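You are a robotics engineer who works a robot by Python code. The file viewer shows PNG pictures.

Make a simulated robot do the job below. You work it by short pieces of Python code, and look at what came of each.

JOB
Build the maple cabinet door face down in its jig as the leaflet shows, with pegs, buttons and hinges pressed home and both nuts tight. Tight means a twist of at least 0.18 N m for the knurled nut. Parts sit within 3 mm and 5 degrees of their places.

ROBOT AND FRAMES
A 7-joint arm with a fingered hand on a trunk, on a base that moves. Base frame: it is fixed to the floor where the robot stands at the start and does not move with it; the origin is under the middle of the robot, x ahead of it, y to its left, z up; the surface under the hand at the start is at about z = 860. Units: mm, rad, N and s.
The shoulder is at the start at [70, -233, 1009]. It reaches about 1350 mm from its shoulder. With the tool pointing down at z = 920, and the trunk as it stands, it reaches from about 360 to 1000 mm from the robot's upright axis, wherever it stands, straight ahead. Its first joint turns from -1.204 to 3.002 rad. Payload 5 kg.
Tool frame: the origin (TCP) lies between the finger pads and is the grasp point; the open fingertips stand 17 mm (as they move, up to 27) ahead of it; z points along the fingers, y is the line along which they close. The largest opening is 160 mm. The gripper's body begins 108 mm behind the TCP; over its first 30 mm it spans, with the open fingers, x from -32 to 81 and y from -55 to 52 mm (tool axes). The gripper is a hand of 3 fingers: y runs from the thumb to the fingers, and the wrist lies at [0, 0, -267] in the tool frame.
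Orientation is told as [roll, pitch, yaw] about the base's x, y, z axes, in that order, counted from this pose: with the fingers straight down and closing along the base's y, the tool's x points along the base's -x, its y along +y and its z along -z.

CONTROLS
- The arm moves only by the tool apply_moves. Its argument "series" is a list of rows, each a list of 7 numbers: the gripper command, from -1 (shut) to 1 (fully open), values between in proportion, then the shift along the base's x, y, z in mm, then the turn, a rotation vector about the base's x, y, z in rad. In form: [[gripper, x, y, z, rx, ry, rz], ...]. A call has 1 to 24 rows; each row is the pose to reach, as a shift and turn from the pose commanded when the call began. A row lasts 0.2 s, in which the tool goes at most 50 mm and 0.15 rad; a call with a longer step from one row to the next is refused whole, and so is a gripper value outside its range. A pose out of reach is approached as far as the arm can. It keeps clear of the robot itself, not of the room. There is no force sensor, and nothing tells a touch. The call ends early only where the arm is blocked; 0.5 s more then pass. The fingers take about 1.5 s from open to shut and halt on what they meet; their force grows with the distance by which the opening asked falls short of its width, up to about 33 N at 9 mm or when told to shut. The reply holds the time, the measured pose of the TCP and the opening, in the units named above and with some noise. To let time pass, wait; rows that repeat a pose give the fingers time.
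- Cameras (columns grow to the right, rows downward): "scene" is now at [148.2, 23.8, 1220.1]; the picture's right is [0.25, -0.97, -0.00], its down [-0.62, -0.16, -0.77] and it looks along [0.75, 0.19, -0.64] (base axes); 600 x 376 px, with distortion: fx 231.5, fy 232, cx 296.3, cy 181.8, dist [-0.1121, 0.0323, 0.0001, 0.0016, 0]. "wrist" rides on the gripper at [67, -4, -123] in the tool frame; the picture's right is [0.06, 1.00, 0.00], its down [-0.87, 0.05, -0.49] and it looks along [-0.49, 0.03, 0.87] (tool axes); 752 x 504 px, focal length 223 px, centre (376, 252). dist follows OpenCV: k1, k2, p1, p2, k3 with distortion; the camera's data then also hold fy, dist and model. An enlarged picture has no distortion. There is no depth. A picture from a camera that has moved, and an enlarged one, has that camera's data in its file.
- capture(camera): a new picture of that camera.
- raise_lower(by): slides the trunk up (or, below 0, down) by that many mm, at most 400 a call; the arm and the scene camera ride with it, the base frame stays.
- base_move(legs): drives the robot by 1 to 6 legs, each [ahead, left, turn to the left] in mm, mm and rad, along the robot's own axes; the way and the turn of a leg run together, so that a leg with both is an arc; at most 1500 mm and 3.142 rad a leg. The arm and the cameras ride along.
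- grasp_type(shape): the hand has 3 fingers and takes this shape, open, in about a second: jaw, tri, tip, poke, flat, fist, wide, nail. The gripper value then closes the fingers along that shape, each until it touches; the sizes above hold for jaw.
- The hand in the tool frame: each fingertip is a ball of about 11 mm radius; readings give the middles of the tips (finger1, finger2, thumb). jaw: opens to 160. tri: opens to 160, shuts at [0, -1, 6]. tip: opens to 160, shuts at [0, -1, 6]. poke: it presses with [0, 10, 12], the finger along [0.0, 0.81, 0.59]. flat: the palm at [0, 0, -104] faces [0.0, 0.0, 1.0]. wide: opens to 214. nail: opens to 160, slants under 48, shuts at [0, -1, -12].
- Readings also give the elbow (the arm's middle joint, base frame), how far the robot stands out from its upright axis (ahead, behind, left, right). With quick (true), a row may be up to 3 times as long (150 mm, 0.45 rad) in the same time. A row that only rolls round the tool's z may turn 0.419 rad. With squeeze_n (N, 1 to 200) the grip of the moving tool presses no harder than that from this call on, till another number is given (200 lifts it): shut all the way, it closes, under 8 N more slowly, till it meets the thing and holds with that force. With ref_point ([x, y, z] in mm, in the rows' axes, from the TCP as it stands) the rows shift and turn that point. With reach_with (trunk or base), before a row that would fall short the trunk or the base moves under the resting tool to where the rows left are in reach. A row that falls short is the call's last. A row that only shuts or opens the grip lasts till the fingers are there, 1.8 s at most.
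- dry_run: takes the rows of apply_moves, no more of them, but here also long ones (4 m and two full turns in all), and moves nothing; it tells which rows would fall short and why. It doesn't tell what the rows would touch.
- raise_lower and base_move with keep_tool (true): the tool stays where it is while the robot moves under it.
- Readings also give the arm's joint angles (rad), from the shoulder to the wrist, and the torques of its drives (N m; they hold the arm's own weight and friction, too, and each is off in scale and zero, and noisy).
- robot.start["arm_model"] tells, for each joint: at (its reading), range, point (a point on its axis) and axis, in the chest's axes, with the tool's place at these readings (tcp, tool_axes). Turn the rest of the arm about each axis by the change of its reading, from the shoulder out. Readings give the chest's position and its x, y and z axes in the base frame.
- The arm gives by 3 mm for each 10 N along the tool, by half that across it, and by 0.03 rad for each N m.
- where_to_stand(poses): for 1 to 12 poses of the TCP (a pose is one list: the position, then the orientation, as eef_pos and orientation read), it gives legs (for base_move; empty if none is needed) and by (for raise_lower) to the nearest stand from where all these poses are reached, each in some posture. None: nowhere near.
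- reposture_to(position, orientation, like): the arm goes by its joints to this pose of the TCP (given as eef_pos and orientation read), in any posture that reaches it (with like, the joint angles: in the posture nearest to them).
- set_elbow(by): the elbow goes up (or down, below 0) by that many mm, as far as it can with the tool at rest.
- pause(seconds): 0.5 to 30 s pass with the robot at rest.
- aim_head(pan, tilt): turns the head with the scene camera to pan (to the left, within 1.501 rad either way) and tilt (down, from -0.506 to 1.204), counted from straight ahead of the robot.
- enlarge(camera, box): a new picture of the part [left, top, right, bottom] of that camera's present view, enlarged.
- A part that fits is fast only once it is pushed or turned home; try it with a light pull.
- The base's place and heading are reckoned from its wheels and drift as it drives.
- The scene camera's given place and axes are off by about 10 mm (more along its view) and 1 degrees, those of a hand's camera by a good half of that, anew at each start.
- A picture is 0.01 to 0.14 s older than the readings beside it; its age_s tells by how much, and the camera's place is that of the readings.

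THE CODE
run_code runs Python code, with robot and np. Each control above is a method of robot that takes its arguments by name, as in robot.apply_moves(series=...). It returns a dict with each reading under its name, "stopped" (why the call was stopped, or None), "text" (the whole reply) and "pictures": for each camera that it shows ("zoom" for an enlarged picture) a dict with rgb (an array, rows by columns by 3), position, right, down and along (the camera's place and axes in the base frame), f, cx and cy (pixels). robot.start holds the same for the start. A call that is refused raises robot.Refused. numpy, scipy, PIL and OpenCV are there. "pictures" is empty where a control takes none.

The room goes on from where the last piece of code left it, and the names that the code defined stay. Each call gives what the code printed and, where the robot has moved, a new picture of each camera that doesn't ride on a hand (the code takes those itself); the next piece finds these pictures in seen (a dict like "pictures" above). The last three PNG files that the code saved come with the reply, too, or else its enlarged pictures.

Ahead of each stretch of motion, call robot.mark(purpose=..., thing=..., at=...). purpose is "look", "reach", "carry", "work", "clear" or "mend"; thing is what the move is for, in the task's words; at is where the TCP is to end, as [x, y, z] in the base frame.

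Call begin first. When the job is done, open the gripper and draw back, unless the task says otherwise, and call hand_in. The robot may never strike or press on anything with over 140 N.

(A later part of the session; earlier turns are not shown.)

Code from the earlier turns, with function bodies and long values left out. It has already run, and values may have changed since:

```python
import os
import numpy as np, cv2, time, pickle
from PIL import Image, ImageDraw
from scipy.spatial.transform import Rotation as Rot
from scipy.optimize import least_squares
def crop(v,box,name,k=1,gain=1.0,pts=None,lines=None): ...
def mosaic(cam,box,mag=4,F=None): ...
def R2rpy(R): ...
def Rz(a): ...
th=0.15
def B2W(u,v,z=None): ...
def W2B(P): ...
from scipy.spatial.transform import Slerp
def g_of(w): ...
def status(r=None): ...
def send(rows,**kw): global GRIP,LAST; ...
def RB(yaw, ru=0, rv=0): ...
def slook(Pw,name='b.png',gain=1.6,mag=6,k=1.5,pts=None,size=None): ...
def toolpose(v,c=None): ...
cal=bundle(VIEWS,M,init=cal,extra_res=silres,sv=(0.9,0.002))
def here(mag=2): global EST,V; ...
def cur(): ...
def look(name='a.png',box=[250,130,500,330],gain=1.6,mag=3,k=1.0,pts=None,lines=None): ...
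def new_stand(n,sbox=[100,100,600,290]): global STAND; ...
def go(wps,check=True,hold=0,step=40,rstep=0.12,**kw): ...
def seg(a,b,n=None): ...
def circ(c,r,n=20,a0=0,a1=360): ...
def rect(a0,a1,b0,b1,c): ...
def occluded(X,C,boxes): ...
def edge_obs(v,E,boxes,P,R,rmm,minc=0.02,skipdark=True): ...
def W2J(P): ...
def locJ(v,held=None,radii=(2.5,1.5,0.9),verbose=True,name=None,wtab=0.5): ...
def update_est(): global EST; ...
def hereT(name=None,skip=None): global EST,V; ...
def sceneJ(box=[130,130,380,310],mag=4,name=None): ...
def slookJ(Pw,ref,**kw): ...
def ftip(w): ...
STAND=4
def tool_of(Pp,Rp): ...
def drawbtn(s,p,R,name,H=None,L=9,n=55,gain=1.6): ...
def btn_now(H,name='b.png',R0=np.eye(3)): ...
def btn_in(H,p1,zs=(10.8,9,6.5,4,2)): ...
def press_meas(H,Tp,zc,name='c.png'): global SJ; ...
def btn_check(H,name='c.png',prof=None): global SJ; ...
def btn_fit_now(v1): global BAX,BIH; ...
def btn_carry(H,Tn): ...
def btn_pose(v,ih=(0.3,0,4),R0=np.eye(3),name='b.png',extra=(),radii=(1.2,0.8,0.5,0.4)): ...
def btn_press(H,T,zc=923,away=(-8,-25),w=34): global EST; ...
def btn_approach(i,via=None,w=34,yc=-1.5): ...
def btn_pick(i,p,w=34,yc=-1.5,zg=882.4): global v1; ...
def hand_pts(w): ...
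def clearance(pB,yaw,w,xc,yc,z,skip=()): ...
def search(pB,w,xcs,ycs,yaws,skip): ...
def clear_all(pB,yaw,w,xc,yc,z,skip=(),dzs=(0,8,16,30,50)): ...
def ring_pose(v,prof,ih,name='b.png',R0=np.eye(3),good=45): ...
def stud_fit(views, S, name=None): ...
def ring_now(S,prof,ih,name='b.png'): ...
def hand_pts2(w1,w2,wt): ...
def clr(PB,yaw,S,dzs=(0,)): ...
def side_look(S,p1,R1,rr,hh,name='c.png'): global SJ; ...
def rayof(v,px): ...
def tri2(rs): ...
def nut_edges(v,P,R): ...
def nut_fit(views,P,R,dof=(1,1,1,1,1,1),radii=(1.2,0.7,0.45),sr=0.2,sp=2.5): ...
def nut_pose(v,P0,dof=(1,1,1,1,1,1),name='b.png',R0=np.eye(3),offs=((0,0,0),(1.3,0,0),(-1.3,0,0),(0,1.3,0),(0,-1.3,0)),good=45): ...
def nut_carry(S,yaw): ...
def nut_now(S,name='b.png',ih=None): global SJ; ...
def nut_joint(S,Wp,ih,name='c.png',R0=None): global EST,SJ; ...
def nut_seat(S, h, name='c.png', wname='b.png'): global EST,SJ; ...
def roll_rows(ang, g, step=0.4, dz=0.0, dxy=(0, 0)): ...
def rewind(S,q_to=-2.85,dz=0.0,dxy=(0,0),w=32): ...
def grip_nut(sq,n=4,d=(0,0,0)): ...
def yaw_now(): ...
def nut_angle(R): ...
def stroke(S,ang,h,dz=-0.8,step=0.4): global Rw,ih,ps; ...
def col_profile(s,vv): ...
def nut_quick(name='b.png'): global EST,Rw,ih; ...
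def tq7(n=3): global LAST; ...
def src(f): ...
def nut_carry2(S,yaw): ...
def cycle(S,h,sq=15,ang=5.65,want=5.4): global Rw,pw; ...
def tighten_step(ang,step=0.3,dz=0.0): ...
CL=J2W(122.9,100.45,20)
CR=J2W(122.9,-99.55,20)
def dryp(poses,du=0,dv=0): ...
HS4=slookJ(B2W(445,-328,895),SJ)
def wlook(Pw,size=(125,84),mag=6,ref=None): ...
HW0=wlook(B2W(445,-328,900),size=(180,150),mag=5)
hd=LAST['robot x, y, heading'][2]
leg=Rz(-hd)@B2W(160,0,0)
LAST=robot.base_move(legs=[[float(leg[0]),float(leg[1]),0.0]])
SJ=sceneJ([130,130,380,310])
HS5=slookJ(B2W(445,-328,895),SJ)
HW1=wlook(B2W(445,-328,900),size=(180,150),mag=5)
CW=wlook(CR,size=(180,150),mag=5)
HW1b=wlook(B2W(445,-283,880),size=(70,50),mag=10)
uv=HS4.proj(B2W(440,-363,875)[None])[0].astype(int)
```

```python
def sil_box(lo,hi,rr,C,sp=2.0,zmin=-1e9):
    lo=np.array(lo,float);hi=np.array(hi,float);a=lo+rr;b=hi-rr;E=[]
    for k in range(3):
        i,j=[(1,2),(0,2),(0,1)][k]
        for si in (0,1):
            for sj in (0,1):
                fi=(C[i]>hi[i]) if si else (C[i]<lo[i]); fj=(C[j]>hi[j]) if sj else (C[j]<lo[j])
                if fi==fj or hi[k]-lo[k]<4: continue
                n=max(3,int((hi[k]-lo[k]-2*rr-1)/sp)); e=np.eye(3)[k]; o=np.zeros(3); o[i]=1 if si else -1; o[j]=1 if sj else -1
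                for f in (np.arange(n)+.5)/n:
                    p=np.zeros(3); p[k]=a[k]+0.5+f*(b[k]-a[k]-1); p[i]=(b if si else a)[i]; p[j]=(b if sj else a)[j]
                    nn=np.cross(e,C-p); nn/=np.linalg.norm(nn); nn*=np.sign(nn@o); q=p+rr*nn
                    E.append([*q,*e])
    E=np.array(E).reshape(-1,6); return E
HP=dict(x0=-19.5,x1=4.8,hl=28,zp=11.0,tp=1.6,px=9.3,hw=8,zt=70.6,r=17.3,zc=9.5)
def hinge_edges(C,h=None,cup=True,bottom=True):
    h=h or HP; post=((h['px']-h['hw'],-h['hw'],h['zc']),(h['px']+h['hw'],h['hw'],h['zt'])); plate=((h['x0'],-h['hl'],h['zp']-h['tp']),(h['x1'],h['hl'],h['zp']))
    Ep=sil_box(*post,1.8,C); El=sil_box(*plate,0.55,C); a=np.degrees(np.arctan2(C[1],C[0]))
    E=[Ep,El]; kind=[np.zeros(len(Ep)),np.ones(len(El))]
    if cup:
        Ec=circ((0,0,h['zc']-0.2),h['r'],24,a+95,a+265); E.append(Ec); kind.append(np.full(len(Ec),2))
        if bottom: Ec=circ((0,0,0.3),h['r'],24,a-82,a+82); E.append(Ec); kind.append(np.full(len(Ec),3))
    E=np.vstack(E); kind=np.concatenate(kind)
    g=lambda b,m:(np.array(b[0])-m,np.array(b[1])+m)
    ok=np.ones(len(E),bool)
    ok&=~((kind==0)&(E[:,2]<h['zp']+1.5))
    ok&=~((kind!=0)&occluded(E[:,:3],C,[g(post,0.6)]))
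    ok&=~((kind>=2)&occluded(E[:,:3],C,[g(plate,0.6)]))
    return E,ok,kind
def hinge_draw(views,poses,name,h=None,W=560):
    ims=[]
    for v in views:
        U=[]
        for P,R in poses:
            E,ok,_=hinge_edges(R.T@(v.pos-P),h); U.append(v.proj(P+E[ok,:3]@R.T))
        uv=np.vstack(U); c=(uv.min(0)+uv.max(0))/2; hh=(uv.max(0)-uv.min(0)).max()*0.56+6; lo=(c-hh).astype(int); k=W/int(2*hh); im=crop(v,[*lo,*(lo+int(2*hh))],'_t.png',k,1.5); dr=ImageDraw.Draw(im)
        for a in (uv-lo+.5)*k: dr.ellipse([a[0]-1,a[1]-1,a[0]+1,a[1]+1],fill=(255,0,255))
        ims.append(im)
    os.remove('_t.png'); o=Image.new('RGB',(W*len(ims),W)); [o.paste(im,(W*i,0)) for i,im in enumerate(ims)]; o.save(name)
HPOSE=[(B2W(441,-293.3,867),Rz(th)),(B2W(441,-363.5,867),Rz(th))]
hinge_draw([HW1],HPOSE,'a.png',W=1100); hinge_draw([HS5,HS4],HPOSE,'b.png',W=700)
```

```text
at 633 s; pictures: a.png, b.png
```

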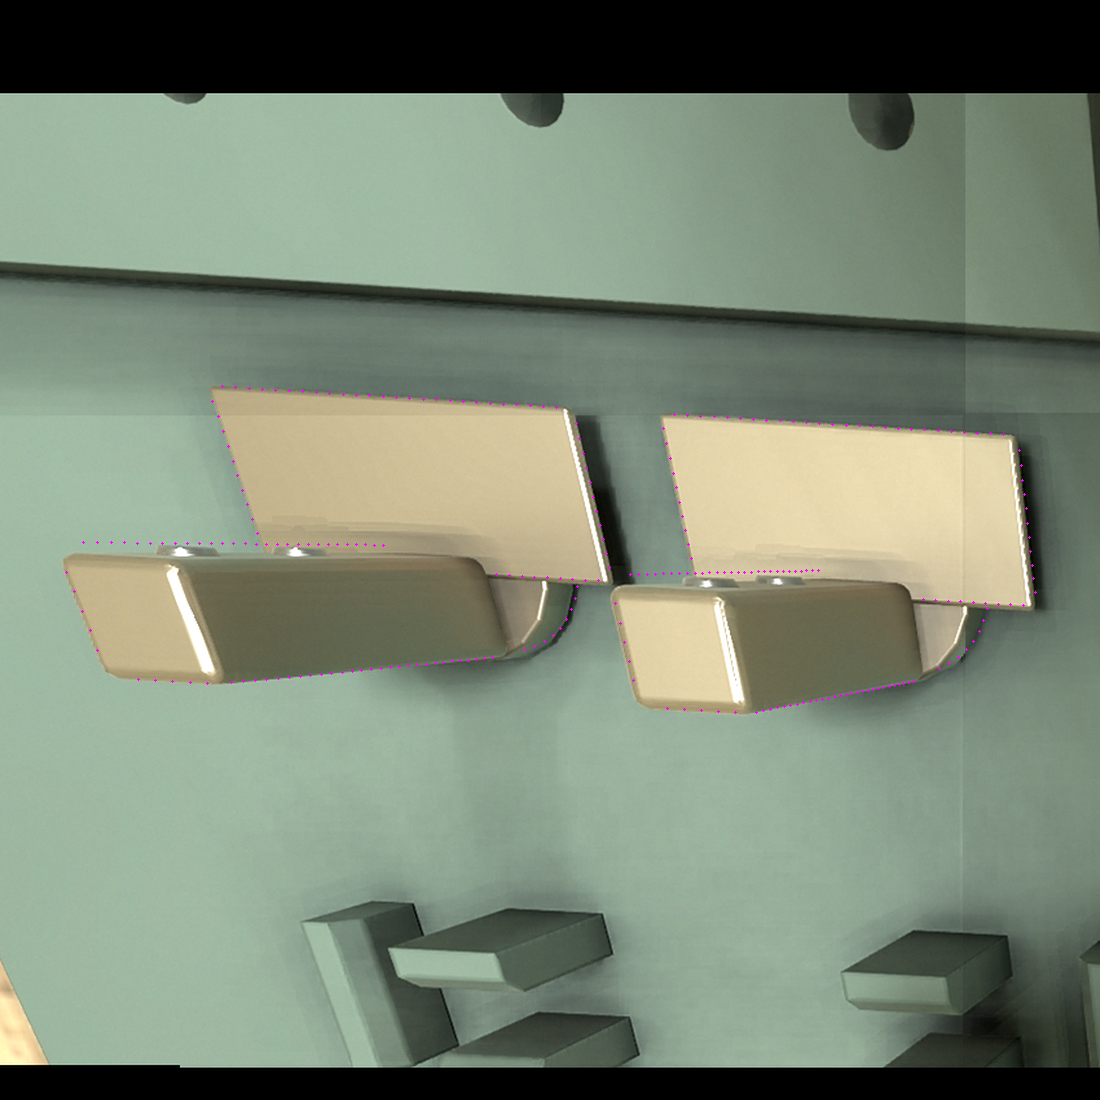

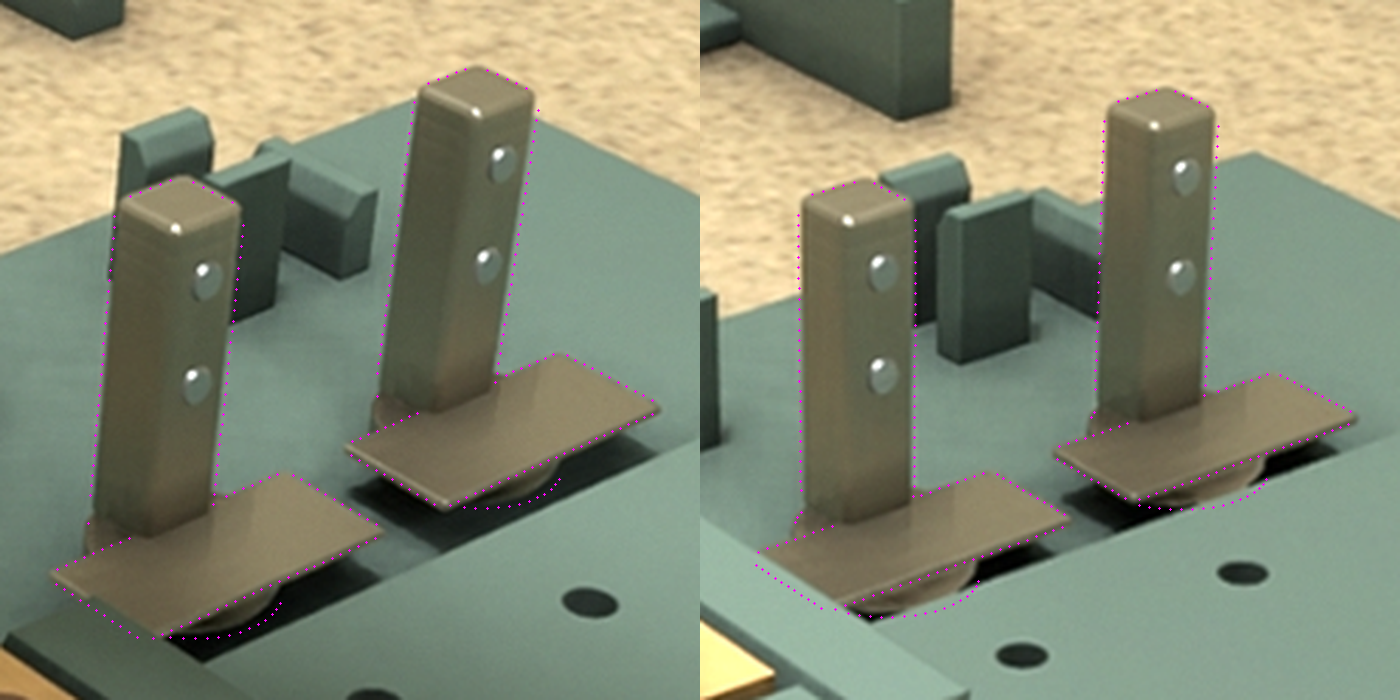

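```python
HP=dict(x0=-19.3,x1=4.7,hl=28,zp=11.0,tp=1.5,pa=3.0,pb=17.0,hw=8,zt=70.6,r=17.3,zc=9.5,zb=2.0)
def hinge_edges(C,h=None,cup=True,n_fix=None):
    h=h or HP; post=((h['pa'],-h['hw'],h['zc']),(h['pb'],h['hw'],h['zt'])); plate=((h['x0'],-h['hl'],h['zp']-h['tp']),(h['x1'],h['hl'],h['zp']))
    Ep=sil_box(*post,1.8,C); El=sil_box(*plate,0.55,C); a=np.degrees(np.arctan2(C[1],C[0]))
    E=[Ep,El]; kind=[np.zeros(len(Ep)),np.ones(len(El))]
    if cup:
        Ec=circ((0,0,h['zc']-0.2),h['r'],72); E.append(Ec); kind.append(np.full(len(Ec),2))
        Ec=circ((0,0,h['zb']),h['r'],36,a-82,a+82); E.append(Ec); kind.append(np.full(len(Ec),3))
    E=np.vstack(E); kind=np.concatenate(kind)
    g=lambda b,m:(np.array(b[0])-m,np.array(b[1])+m)
    ok=np.ones(len(E),bool)
    ok&=~((kind==0)&(E[:,2]<h['zp']+1.5))
    ok&=~((kind!=0)&occluded(E[:,:3],C,[g(post,0.6)]))
    ok&=~((kind>=2)&occluded(E[:,:3],C,[g(plate,0.6)]))
    return E,ok,kind
def sil_box(lo,hi,rr,C,sp=2.0):
    lo=np.array(lo,float);hi=np.array(hi,float);a=lo+rr;b=hi-rr;E=[]
    for k in range(3):
        i,j=[(1,2),(0,2),(0,1)][k]; L=hi[k]-lo[k]; n=6 if L<20 else 10 if L<40 else 24
        for si in (0,1):
            for sj in (0,1):
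                fi=(C[i]>hi[i]) if si else (C[i]<lo[i]); fj=(C[j]>hi[j]) if sj else (C[j]<lo[j])
                if fi==fj or L<4: continue
                e=np.eye(3)[k]; o=np.zeros(3); o[i]=1 if si else -1; o[j]=1 if sj else -1
                p=np.zeros((n,3)); p[:,k]=a[k]+0.5+(np.arange(n)+.5)/n*(b[k]-a[k]-1); p[:,i]=(b if si else a)[i]; p[:,j]=(b if sj else a)[j]
                nn=np.cross(e,C-p); nn/=np.linalg.norm(nn,axis=1)[:,None]; nn*=np.sign(nn@o)[:,None]
                E.append(np.c_[p+rr*nn,np.tile(e,(n,1))])
    return np.vstack(E) if E else np.zeros((0,6))
keys=['x0','x1','hl','zp','pa','pb','hw','zt','r','zc','zb']; pri=np.array([2,2,1,1,2,2,1,2,0.15,1,1.5])
views=[HW1,HS5,HS4,HW0]; use=[(0,1),(0,1),(0,1),(0,)]; x=np.zeros(len(keys)+6+3*len(views)); HP0=dict(HP)
def unpack(x):
    h=dict(HP0); [h.__setitem__(k,HP0[k]+x[i]) for i,k in enumerate(keys)]; n=len(keys)
    poses=[(HPOSE[j][0]+B2W(x[n+3*j],x[n+3*j+1],0),HPOSE[j][1]@Rz(x[n+3*j+2]*1e-2)) for j in (0,1)]
    return h,poses,x[n+6:].reshape(-1,3)
for q in (1.5,1.0,0.7,0.5):
    h,poses,tv=unpack(x); OB=[]
    for vi,v in enumerate(views):
        for j in use[vi]:
            P_,R_=poses[j]; C=R_.T@(v.pos-P_); E,ok,kind=hinge_edges(C,h); idx=[];ob=[]
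            for i in np.where(ok)[0]:
                o=edge_obs(v,E[i:i+1],[],P_+tv[vi],R_,q,skipdark=(v is HW0))
                if len(o): idx.append(i); ob.append(o[0])
            OB.append((vi,j,C,np.array(idx),np.array(ob),kind[idx]))
    def f(x,raw=False):
        h,poses,tv=unpack(x); r=[]
        for vi,j,C,idx,o,kd in OB:
            v=views[vi]; P_,R_=poses[j]; E=hinge_edges(C,h)[0]
            d=((v.proj(P_+tv[vi]+E[idx,:3]@R_.T)-o[:,3:5])*o[:,5:7]).sum(1)/o[:,7]
            if raw: r.append(d); continue
            d=d/max(0.15,q/5); r.append(np.sign(d)*np.sqrt(np.log1p(d*d))*(0.6 if v.cam=='scene' else 1))
        return r if raw else np.concatenate(r+[x[:len(keys)]/pri,x[len(keys):len(keys)+6]/3,tv.ravel()/0.5])
    res=least_squares(f,x,diff_step=None,max_nfev=15); x=res.x
h,poses,tv=unpack(x); print({k:round(float(v_),2) for k,v_ in h.items()}); print(np.sqrt(np.diag(np.linalg.inv(res.jac.T@res.jac)))[:len(keys)]); print([(W2B(p_),np.arctan2(r_[1,0],r_[0,0])-th) for p_,r_ in poses]); print(tv,[np.median(np.abs(d)).round(2) for d in f(x,True)])
hinge_draw([HW1],[(p_+tv[0],r_) for p_,r_ in poses],'a.png',h,W=1100); hinge_draw([HS5],[(p_+tv[1],r_) for p_,r_ in poses],'b.png',h,W=1000)
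```

```text
{'x0': -20.86, 'x1': 4.21, 'hl': 28.03, 'zp': 10.55, 'tp': 1.5, 'pa': 1.69, 'pb': 16.08, 'hw': 7.95, 'zt': 70.81, 'r': 16.97, 'zc': 9.3, 'zb': 1.47}
[0.07 0.07 0.04 0.35 0.07 0.06 0.03 0.31 0.05 0.36 0.37]
[(array([ 442.18, -293.76,  867.  ]), np.float64(-0.00121809723294386)), (array([ 442.17, -363.89,  867.  ]), np.float64(0.00027535608638057374))]
[[ 0.13  0.07 -0.31]
 [-0.25  0.    0.02]
 [ 0.1  -0.14  0.02]
 [ 0.09  0.06  0.06]] [np.float64(0.07), np.float64(0.07), np.float64(0.11), np.float64(0.06), np.float64(0.09), np.float64(0.15), np.float64(0.05)]
at 633 s; pictures: a.png, b.png
```

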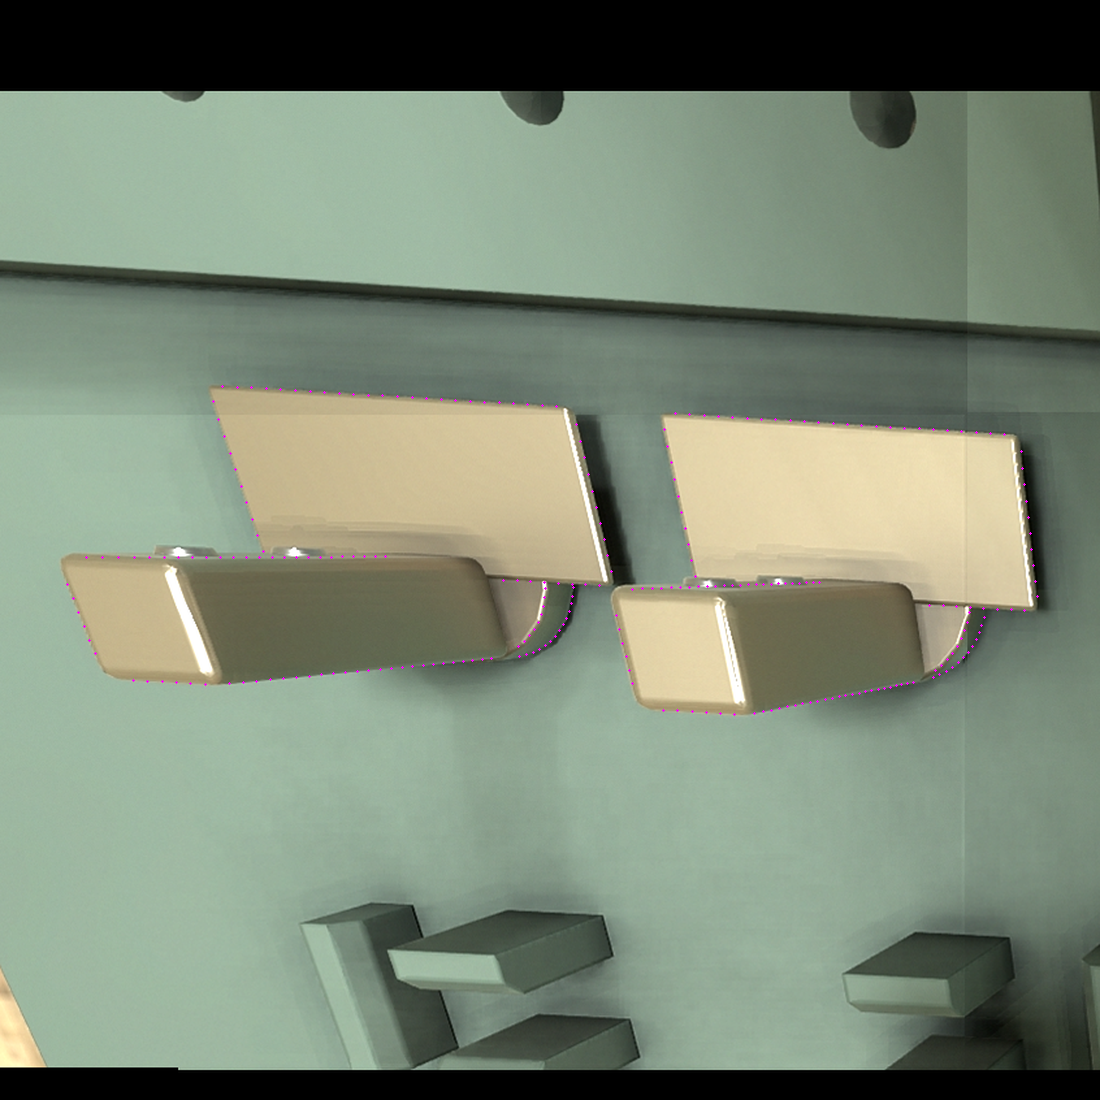

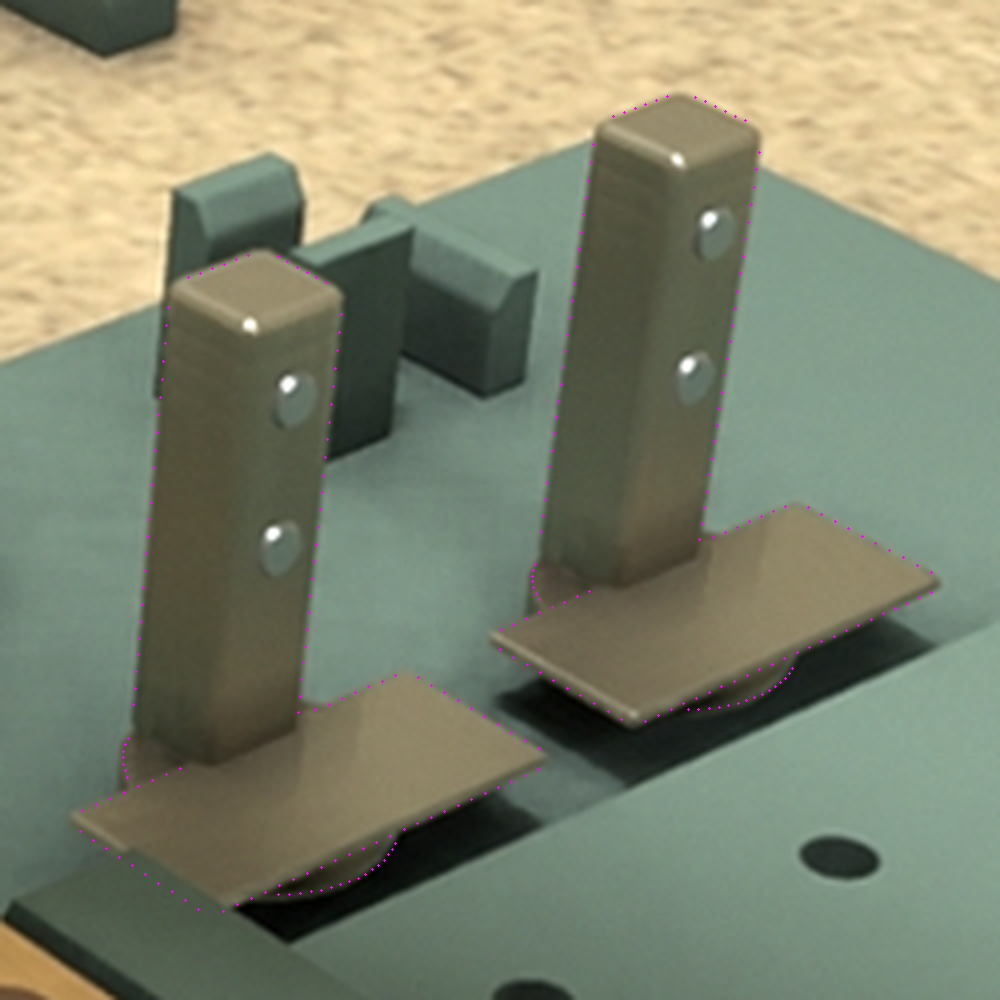

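```python
HP=dict(x0=-20.9,x1=4.15,hl=28,zp=10.55,tp=1.5,pa=1.8,pb=16.05,hw=8,zt=70.8,r=17.0,zc=9.3,zb=1.3); HPOSE=poses
def hinge_fit(views,P,R,dof=(1,1,1,1,1,1),radii=(1.5,0.9,0.5),sp=3,sr=0.06,cup=True,name=None,mask=None):
    dof=np.array(dof,bool); P0,R0=np.array(P,float),R.copy(); x=np.zeros(dof.sum()); pri=np.array([sp]*3+[sr*100]*3)[dof]
    def pose(x):
        y=np.zeros(6);y[dof]=x; return P0+R0@y[:3],R0@Rot.from_rotvec(y[3:]*1e-2).as_matrix()
    def eds(v,P,R):
        E,ok,kd=hinge_edges(R.T@(v.pos-P),cup=cup); E=E[ok]
        return E if mask is None else E[mask(v,P+E[:,:3]@R.T)]
    for q in radii:
        O=[edge_obs(v,eds(v,P,R),[],P,R,q,skipdark=True) for v in views]
        def f(x,raw=False):
            P_,R_=pose(x); r=[((v.proj(P_+o[:,:3]@R_.T)-o[:,3:5])*o[:,5:7]).sum(1)/o[:,7] for v,o in zip(views,O)]
            if raw: return r
            r=np.concatenate([d*(0.5 if v.cam=='scene' else 1) for v,d in zip(views,r)])/max(0.12,q/5); return np.r_[np.sign(r)*np.sqrt(np.log1p(r*r)),x/pri]
        res=least_squares(f,x); x=res.x; P,R=pose(x)
    print('   hinge n',[len(o) for o in O],'med',[round(float(np.median(np.abs(d))),2) for d in f(x,True)],'B',W2B(P),'rpy(B)',Rot.from_matrix(Rz(-th)@R).as_euler('xyz').round(3).tolist(),'sd',np.sqrt(np.diag(np.linalg.inv(res.jac.T@res.jac))))
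    if name: hinge_draw(views,[(P,R)],name,W=700 if len(views)>1 else 900)
    return P,R
def hinge_tcp(Ph,Rh,T,depth=14.0):
    # post's middle at tool (0,1.9); tips 'depth' under its top
    return Ph+Rh@np.array([8.95,0,70.8-depth])-T@np.array([0,1.9,5.7])
Th=RB(0); Ph,Rh=HPOSE[0]; G=hinge_tcp(Ph,Rh,Th); print(W2B(G))
robot.mark(purpose='reach',thing='first hinge',at=[float(x) for x in G])
P,T=cur(); g=g_of(36)
go([(P*0.5+G*0.5+[0,0,34],Th,g_of(50),22),(G+[0,0,58],Th,g,20),(G+[0,0,32],Th,g,14)])
v1=look(None,box=[301,180,451,305],mag=5); Pv,Tv=toolpose(v1)
Pm,Rm=hinge_fit([v1],Ph,Rh,name='a.png',sr=0.01); print('post top in tool',Tv.T@(Pm+Rm@[8.95,0,70.8]-Pv))
```

```text
[ 451.13 -295.68  929.5 ]
t 636.2 B [ 447.41 -293.86  962.1 ] rpy [-0.007, -0.001] yaw-th -0.005 w 36.6 q [ 2.44  0.37 -2.2   1.77 -1.17  0.72  0.63] elbowB [  12. -350. 1401.] stop None
   tips [[15.3, 27.9, 6.1], [-15.2, 27.2, 6.1], [0.4, -30.4, 4.8]] tq [56.09, -2.95, 19.09, -12.01, 0.21, -0.11, 0.07] chest z 1008.3
   hinge n [100] med [0.04] B [ 442.39 -293.29  868.37] rpy(B) [0.001, -0.002, -0.004] sd [0.07 0.03 0.21 0.07 0.13 0.18]
post top in tool [ 0.77  2.59 22.7 ]
at 636 s; pictures: scene, a.png
```

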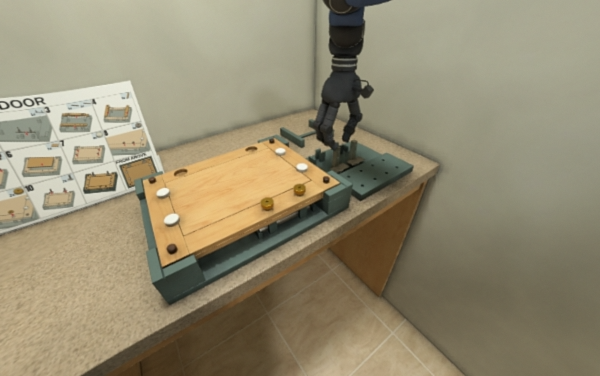

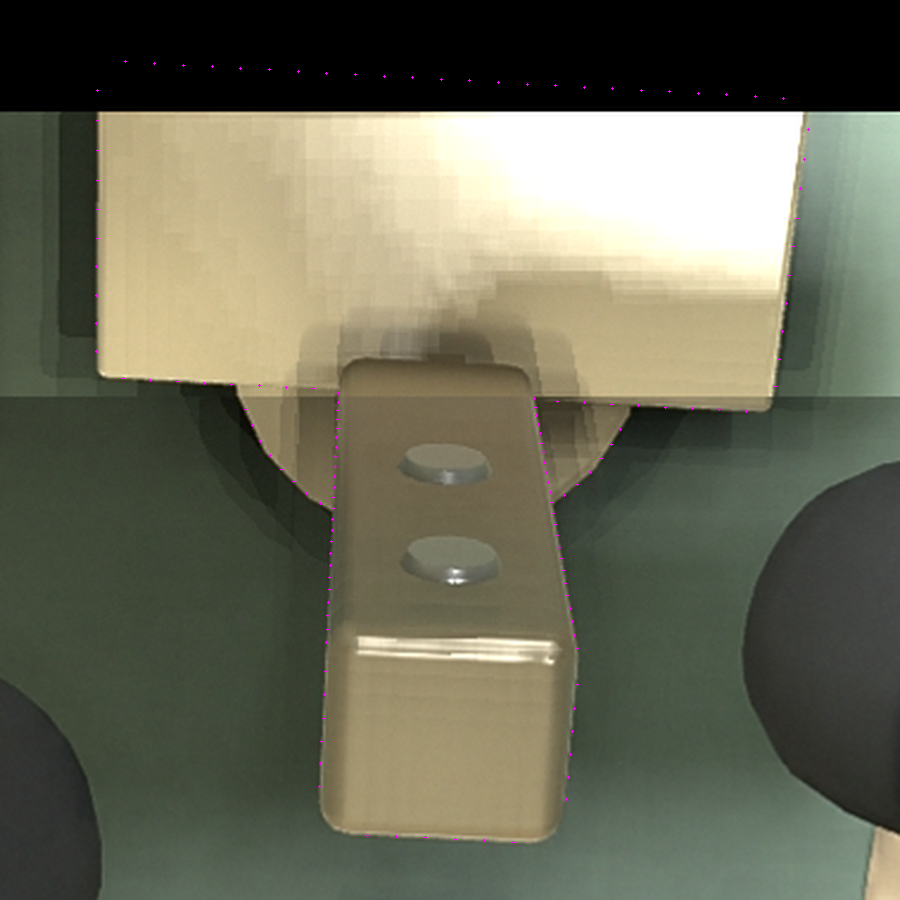

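```python
EST=(LAST['clock'],Pv,Tv,v1)
s=slook(B2W(450,-315,955),None,size=(90,70)); 
pts=[Pv+Tv@np.array(a) for a in [(0,-30.4,4.8),(15.3,27.9,6.1),(0,-47,-20),(15,44,-18)]]
im=crop(s,[0,0,s.img.shape[1],s.img.shape[0]],'a.png',2,gain=2.2); dr=ImageDraw.Draw(im)
for a in s.proj(np.array(pts))*2: dr.ellipse([a[0]-3,a[1]-3,a[0]+3,a[1]+3],fill=(255,0,255))
im.save('a.png')
```

```text
at 636 s; pictures: a.png
```

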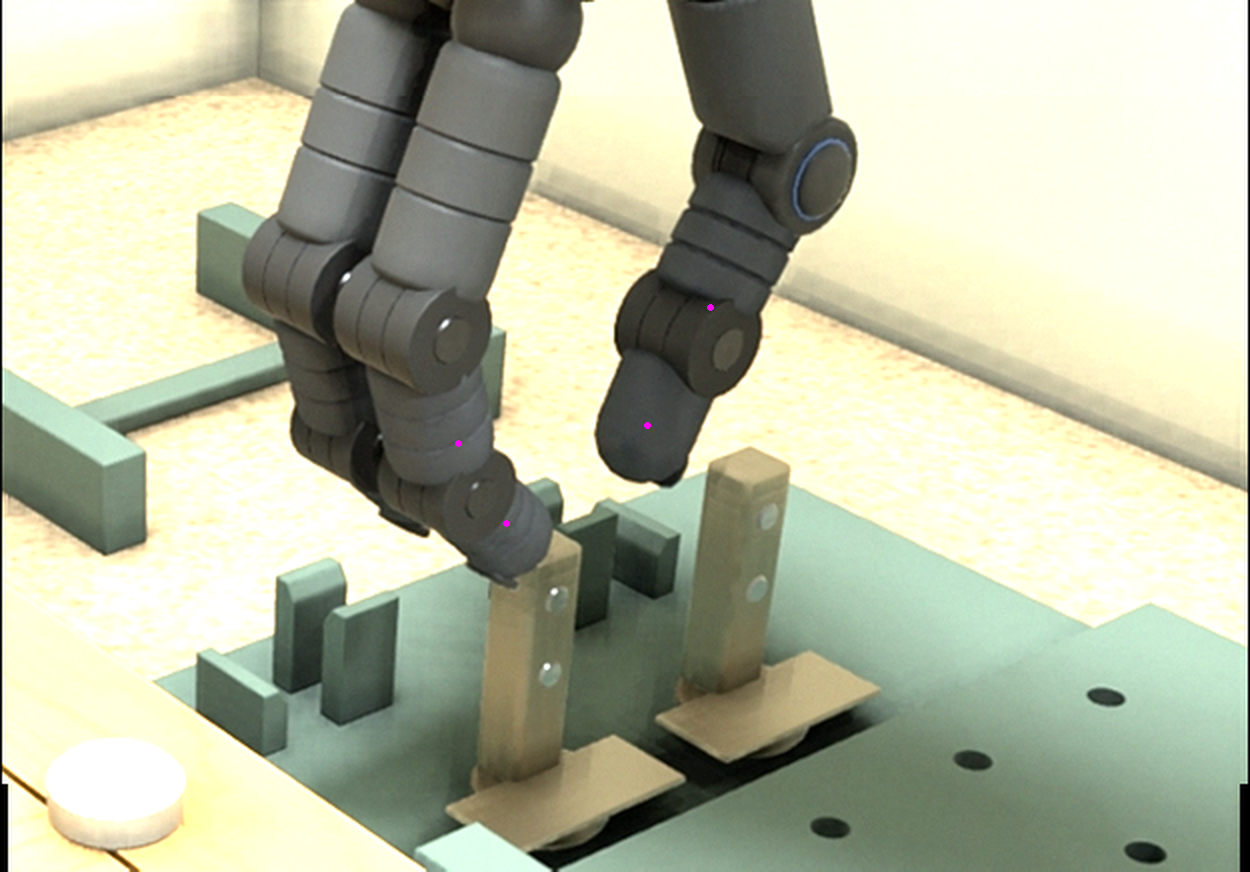

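```python
G=hinge_tcp(Pm,Rm,Th); print(W2B(G))
go([(G+[0,0,10],Th,g,14),(G,Th,g,9)])
v1=look(None,box=[301,165,451,305],mag=5); Pv,Tv=toolpose(v1); Pm,Rm=hinge_fit([v1],Pm,Rm,sr=0.01); d=Tv.T@(Pm+Rm@[8.95,0,56.8]-Pv); print('grip point in tool',d)
assert abs(d[0])<2 and abs(d[1]-1.9)<2
grip_nut(200,n=4)
v1=look(None,box=[301,165,451,305],mag=5); Pv,Tv=toolpose(v1); Pm,Rm=hinge_fit([v1],Pm,Rm,name='a.png'); print('grip point in tool',Tv.T@(Pm+Rm@[8.95,0,56.8]-Pv))
```

```text
[ 451.21 -295.27  930.89]
t 637.4 B [ 446.48 -291.29  931.4 ] rpy [-0.007, -0.001] yaw-th -0.005 w 37.0 q [ 2.41  0.38 -2.2   1.81 -1.14  0.67  0.66] elbowB [  21. -361. 1388.] stop None
   tips [[15.2, 29.1, 6.3], [-15.2, 27.2, 6.1], [0.4, -30.4, 4.8]] tq [54.62, -3.47, 18.96, -11.77, 0.31, -0.26, -0.08] chest z 1009.0
   hinge n [128] med [0.03] B [ 443.43 -292.5   867.97] rpy(B) [-0.001, -0.004, -0.002] sd [0.04 0.03 0.13 0.07 0.14 0.12]
grip point in tool [-1.12  0.5   6.01]
t 639.7 B [ 446.85 -291.55  931.2 ] rpy [-0.007, -0.001] yaw-th -0.005 w 6.9 q [ 2.41  0.38 -2.2   1.81 -1.14  0.67  0.66] elbowB [  21. -361. 1388.] stop None
   tips [[15.3, 2.4, 2.9], [-14.6, 18.8, 6.2], [-0.3, -12.0, 3.0]] tq [55.72, -2.33, 19.91, -11.18, 0.23, -0.21, -0.02] chest z 1009.0
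   hinge n [45] med [0.11] B [ 441.96 -292.39  873.93] rpy(B) [0.029, -0.018, -0.078] sd [0.08 0.08 0.35 0.24 0.3  0.29]
grip point in tool [ 1.56 -1.5  -0.21]
at 640 s; pictures: scene, a.png
```

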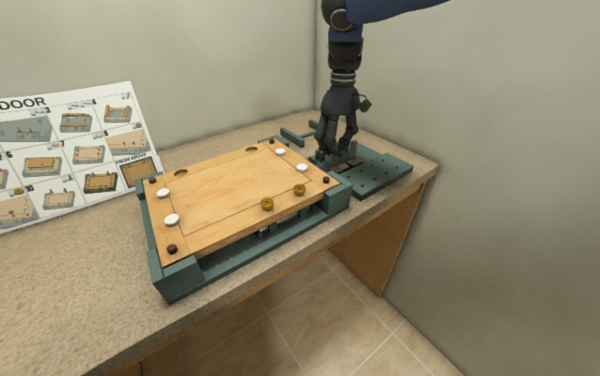

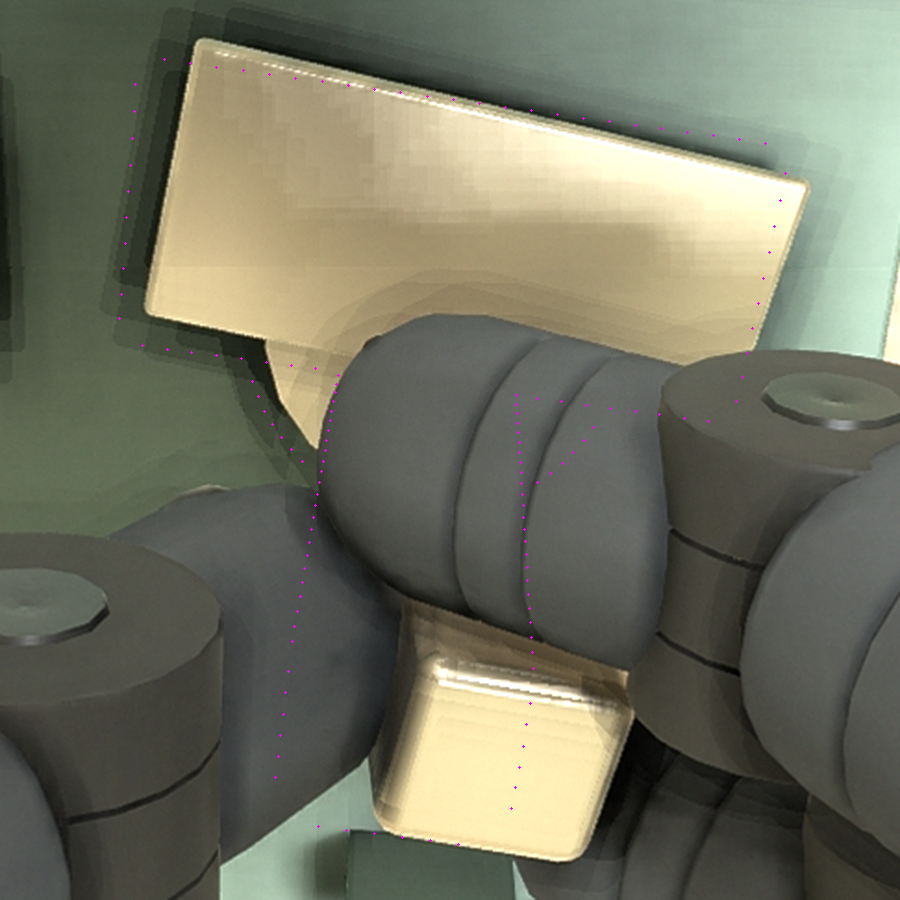

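```python
def bright(v,X):
    # keep edge points that are not inside the dark fingers
    uv=v.proj(X); ok=[]; img=v.img.astype(float)
    for a in uv:
        x_,y_=int(a[0]),int(a[1]); pch=img[max(0,y_-5):y_+6,max(0,x_-5):x_+6].reshape(-1,3)
        ok.append(len(pch)>0 and (pch[:,0]>pch[:,2]*1.15).mean()>0.15)
    return np.array(ok)
def hinge_score(v,P,R):
    E,ok,kd=hinge_edges(R.T@(v.pos-P)); o=edge_obs(v,E[ok],[],P,R,0.3,skipdark=True)
    dd=((v.proj(P+o[:,:3]@R.T)-o[:,3:5])*o[:,5:7]).sum(1)/o[:,7]; return np.exp(-(dd/0.1)**2).sum()
import io,contextlib
def hinge_search(views,P,R,starts,**kw):
    best=None
    for d_,rv in starts:
        with contextlib.redirect_stdout(io.StringIO()):
            try: P_,R_=hinge_fit(views,P+B2W(*d_),Rot.from_rotvec(B2W(*rv)).as_matrix()@R,radii=(2.5,1.5,0.9,0.5),**kw)
            except Exception as e: continue
        sc=sum(hinge_score(v,P_,R_) for v in views)
        if best is None or sc>best[0]: best=(sc,P_,R_)
    print('   score %.0f'%best[0]); return best[1],best[2]
Pm,Rm=hinge_search([v1],B2W(443.4,-292.5,868),Rz(th),[((du,dv,0),(0,0,a)) for du in (0,2) for dv in (1,3) for a in (-0.17,)],mask=bright)
Pm,Rm=hinge_fit([v1],Pm,Rm,radii=(0.6,0.4),name='a.png',mask=bright); print('grip point in tool',Tv.T@(Pm+Rm@[8.95,0,56.8]-Pv))
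s=slook(B2W(450,-300,915),'b.png',gain=2.2,k=2,size=(70,60))
```

```text
score 59
   hinge n [68] med [0.02] B [ 442.38 -291.63  869.36] rpy(B) [-0.088, 0.021, -0.196] sd [0.04 0.04 0.16 0.13 0.19 0.15]
grip point in tool [-1.98  4.43  4.88]
at 640 s; pictures: a.png, b.png
```

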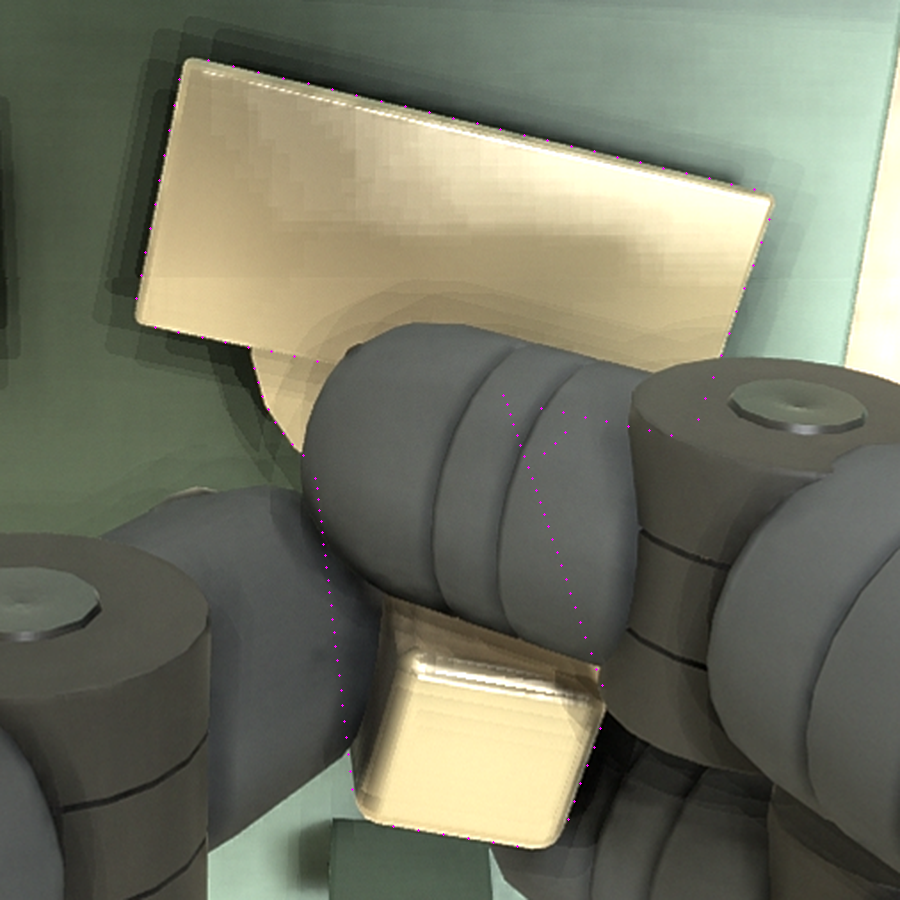

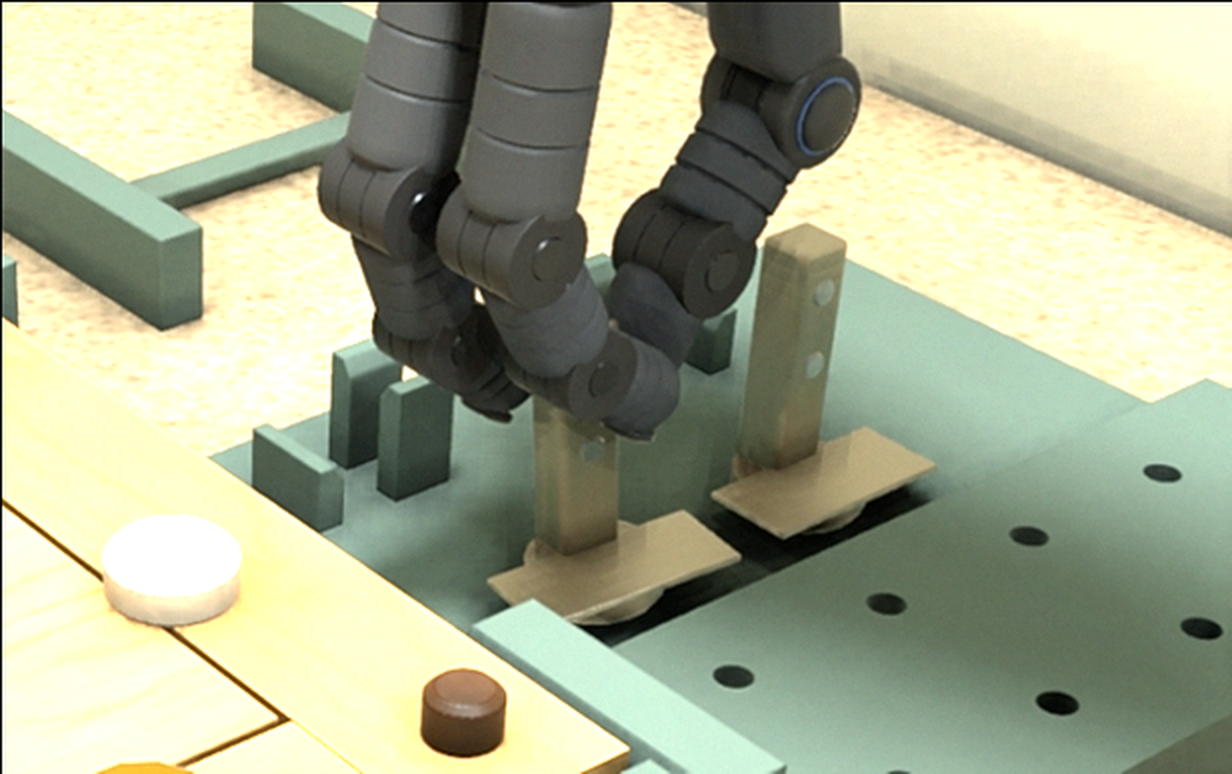

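```python
robot.mark(purpose='carry',thing='first hinge',at=[float(CL[0]+9),float(CL[1]),985.])
HIH=(Tv.T@(Pm-Pv),Tv.T@Rm)
def hinge_now(name='a.png',search=False,box=[301,165,451,305]):
    global HIH,v1
    v1=look(None,box=box,mag=5); Pv,Tv=toolpose(v1); P_,R_=Pv+Tv@HIH[0],Tv@HIH[1]
    P_,R_=hinge_search([v1],P_,R_,[((0,0,0),(0,0,0))]+([((du,dv,0),(0,0,0)) for du in (-3,0,3) for dv in (-3,0,3) if du or dv] if search else []),mask=bright)
    P_,R_=hinge_fit([v1],P_,R_,radii=(0.6,0.4),name=name,mask=bright); HIH=(Tv.T@(P_-Pv),Tv.T@R_)
    print('   cup in tool',HIH[0],'grip point',Tv.T@(P_+R_@[8.95,0,56.8]-Pv),'rel rpy',Rot.from_matrix(RB(0).T.T@HIH[1]).as_euler('xyz').round(3)-[0,0,th]); return P_,R_
send([[-1,0,0,z_,0,0,0] for z_ in (2,6,10)]); status()
Pm,Rm=hinge_now(search=True)
```

```text
t 640.8 B [ 449.08 -292.19  942.1 ] rpy [-0.007, -0.002] yaw-th -0.005 w 6.5 q [ 2.42  0.38 -2.2   1.8  -1.15  0.69  0.65] elbowB [  16. -359. 1394.] stop None
   tips [[14.9, 1.3, 3.0], [-14.6, 18.8, 6.2], [-0.3, -12.0, 3.0]] tq [54.82, -3.45, 19.35, -12.62, 0.25, -0.1, -0.01] chest z 1009.0
   score 60
   hinge n [64] med [0.02] B [ 440.84 -293.92  880.44] rpy(B) [-0.118, 0.028, -0.213] sd [0.04 0.04 0.16 0.14 0.19 0.17]
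   cup in tool [ 9.68  0.83 61.08] grip point [-2.03  4.84  4.93] rel rpy [-0.11  0.03 -0.21]
at 641 s; pictures: scene, a.png
```

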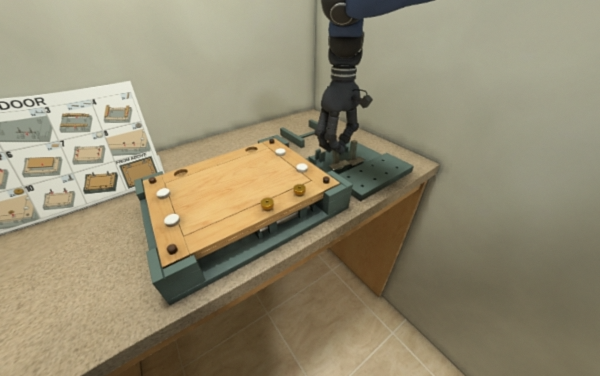

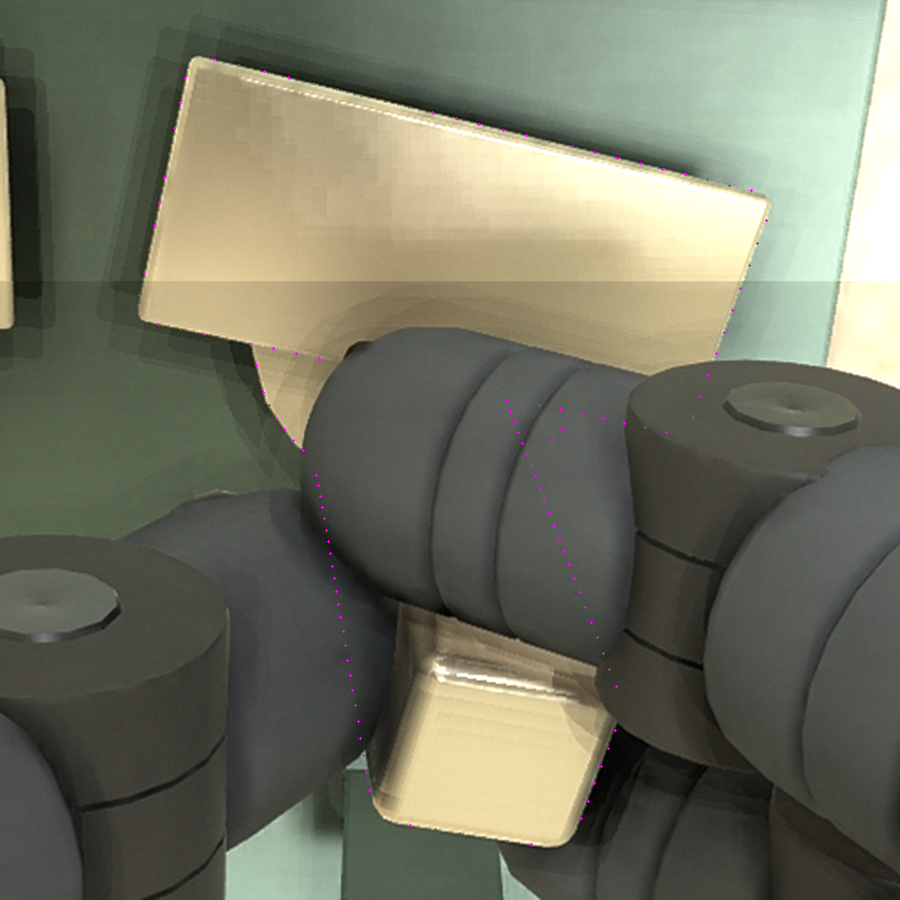

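```python
RJ=Rz(th-0.0027)
def hinge_tool(Ph,Rh=RJ):
    T=Rh@HIH[1].T; return Ph-T@HIH[0],T
P,T=toolpose(v1); EST=(LAST['clock'],P,T,v1); Pc=P+T@HIH[0]; dv=(CL-Pc)*[1,1,0]; dv/=np.linalg.norm(dv)
Tt=hinge_tool(CL)[1]; print(R2rpy(Tt)-[0,0,th]); robot.mark(purpose='carry',thing='first hinge',at=[float(x) for x in hinge_tool(CL-[0,0,9])[0]])
Tmid=Slerp([0,1],Rot.from_matrix([T,Tt]))([0.3])[0].as_matrix()
wps=[(P+[0,0,45],T,-1,20),(Pc*[1,1,0]+[0,0,968]+dv*22-Tmid@HIH[0],Tmid,-1,26),(hinge_tool(CL+[0,0,38]-dv*35)[0],Tt,-1,38),(hinge_tool(CL+[0,0,22])[0],Tt,-1,20),(hinge_tool(CL+[0,0,8])[0],Tt,-1,9)]
go(wps)
here(); locJ(V); update_est(); Pm,Rm=hinge_now(); print('cup - hole',W2J(Pm)-W2J(CL))
SJ=sceneJ([130,130,380,310]); s=slookJ(CL+[0,0,20],SJ); hinge_draw([s],[(Pm,Rm)],'b.png',W=900)
```

```text
[ 0.1  -0.05  0.2 ]
t 645.0 B [ 602.9   97.9 1002.3] rpy [0.11, -0.051] yaw-th 0.201 w 4.7 q [ 2.37 -0.09 -1.85  1.53 -1.08  0.84  0.89] elbowB [ 200. -169. 1396.] stop None
   tips [[15.0, 0.1, 2.9], [-15.5, 16.8, 5.9], [0.1, -11.5, 2.9]] tq [52.1, 17.6, 19.15, -13.57, 0.61, -0.17, 0.04] chest z 1007.3
   loc n=605 med 0.18 adj [-1.58 -1.41  0.31  0.23  0.1  -0.05] sd [0.1  0.12 0.06 0.24 0.26 0.15]
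   HERE B [ 604.83   96.59 1002.3 ] tilt [111.  -49.8] yaw-th 0.2043
   locJ wrist n 241 med 0.12 table 605 0.14 adj [-1.21 -1.6   0.59 -0.08  1.18  0.03] sd [0.07 0.09 0.05 0.26 0.31 0.19]
   HERE(J) [131.78  94.93  89.5 ] tilt [111.1 -48.7] yaw-J 0.2071
   score 52
   hinge n [63] med [0.01] B [598.18 103.59 941.26] rpy(B) [0.018, -0.018, -0.023] sd [0.04 0.04 0.16 0.14 0.2  0.14]
   cup in tool [ 8.21  1.69 61.47] grip point [-2.04  5.21  5.  ] rel rpy [-0.1   0.   -0.23]
cup - hole [2.   1.73 8.26]
   locJ scene n 742 med 0.22 table 180 0.06 adj [-0.11 -1.93  0.54  0.83  0.76  1.53] sd [0.11 0.15 0.13 0.17 0.16 0.21]
at 645 s; pictures: scene, a.png, b.png
```

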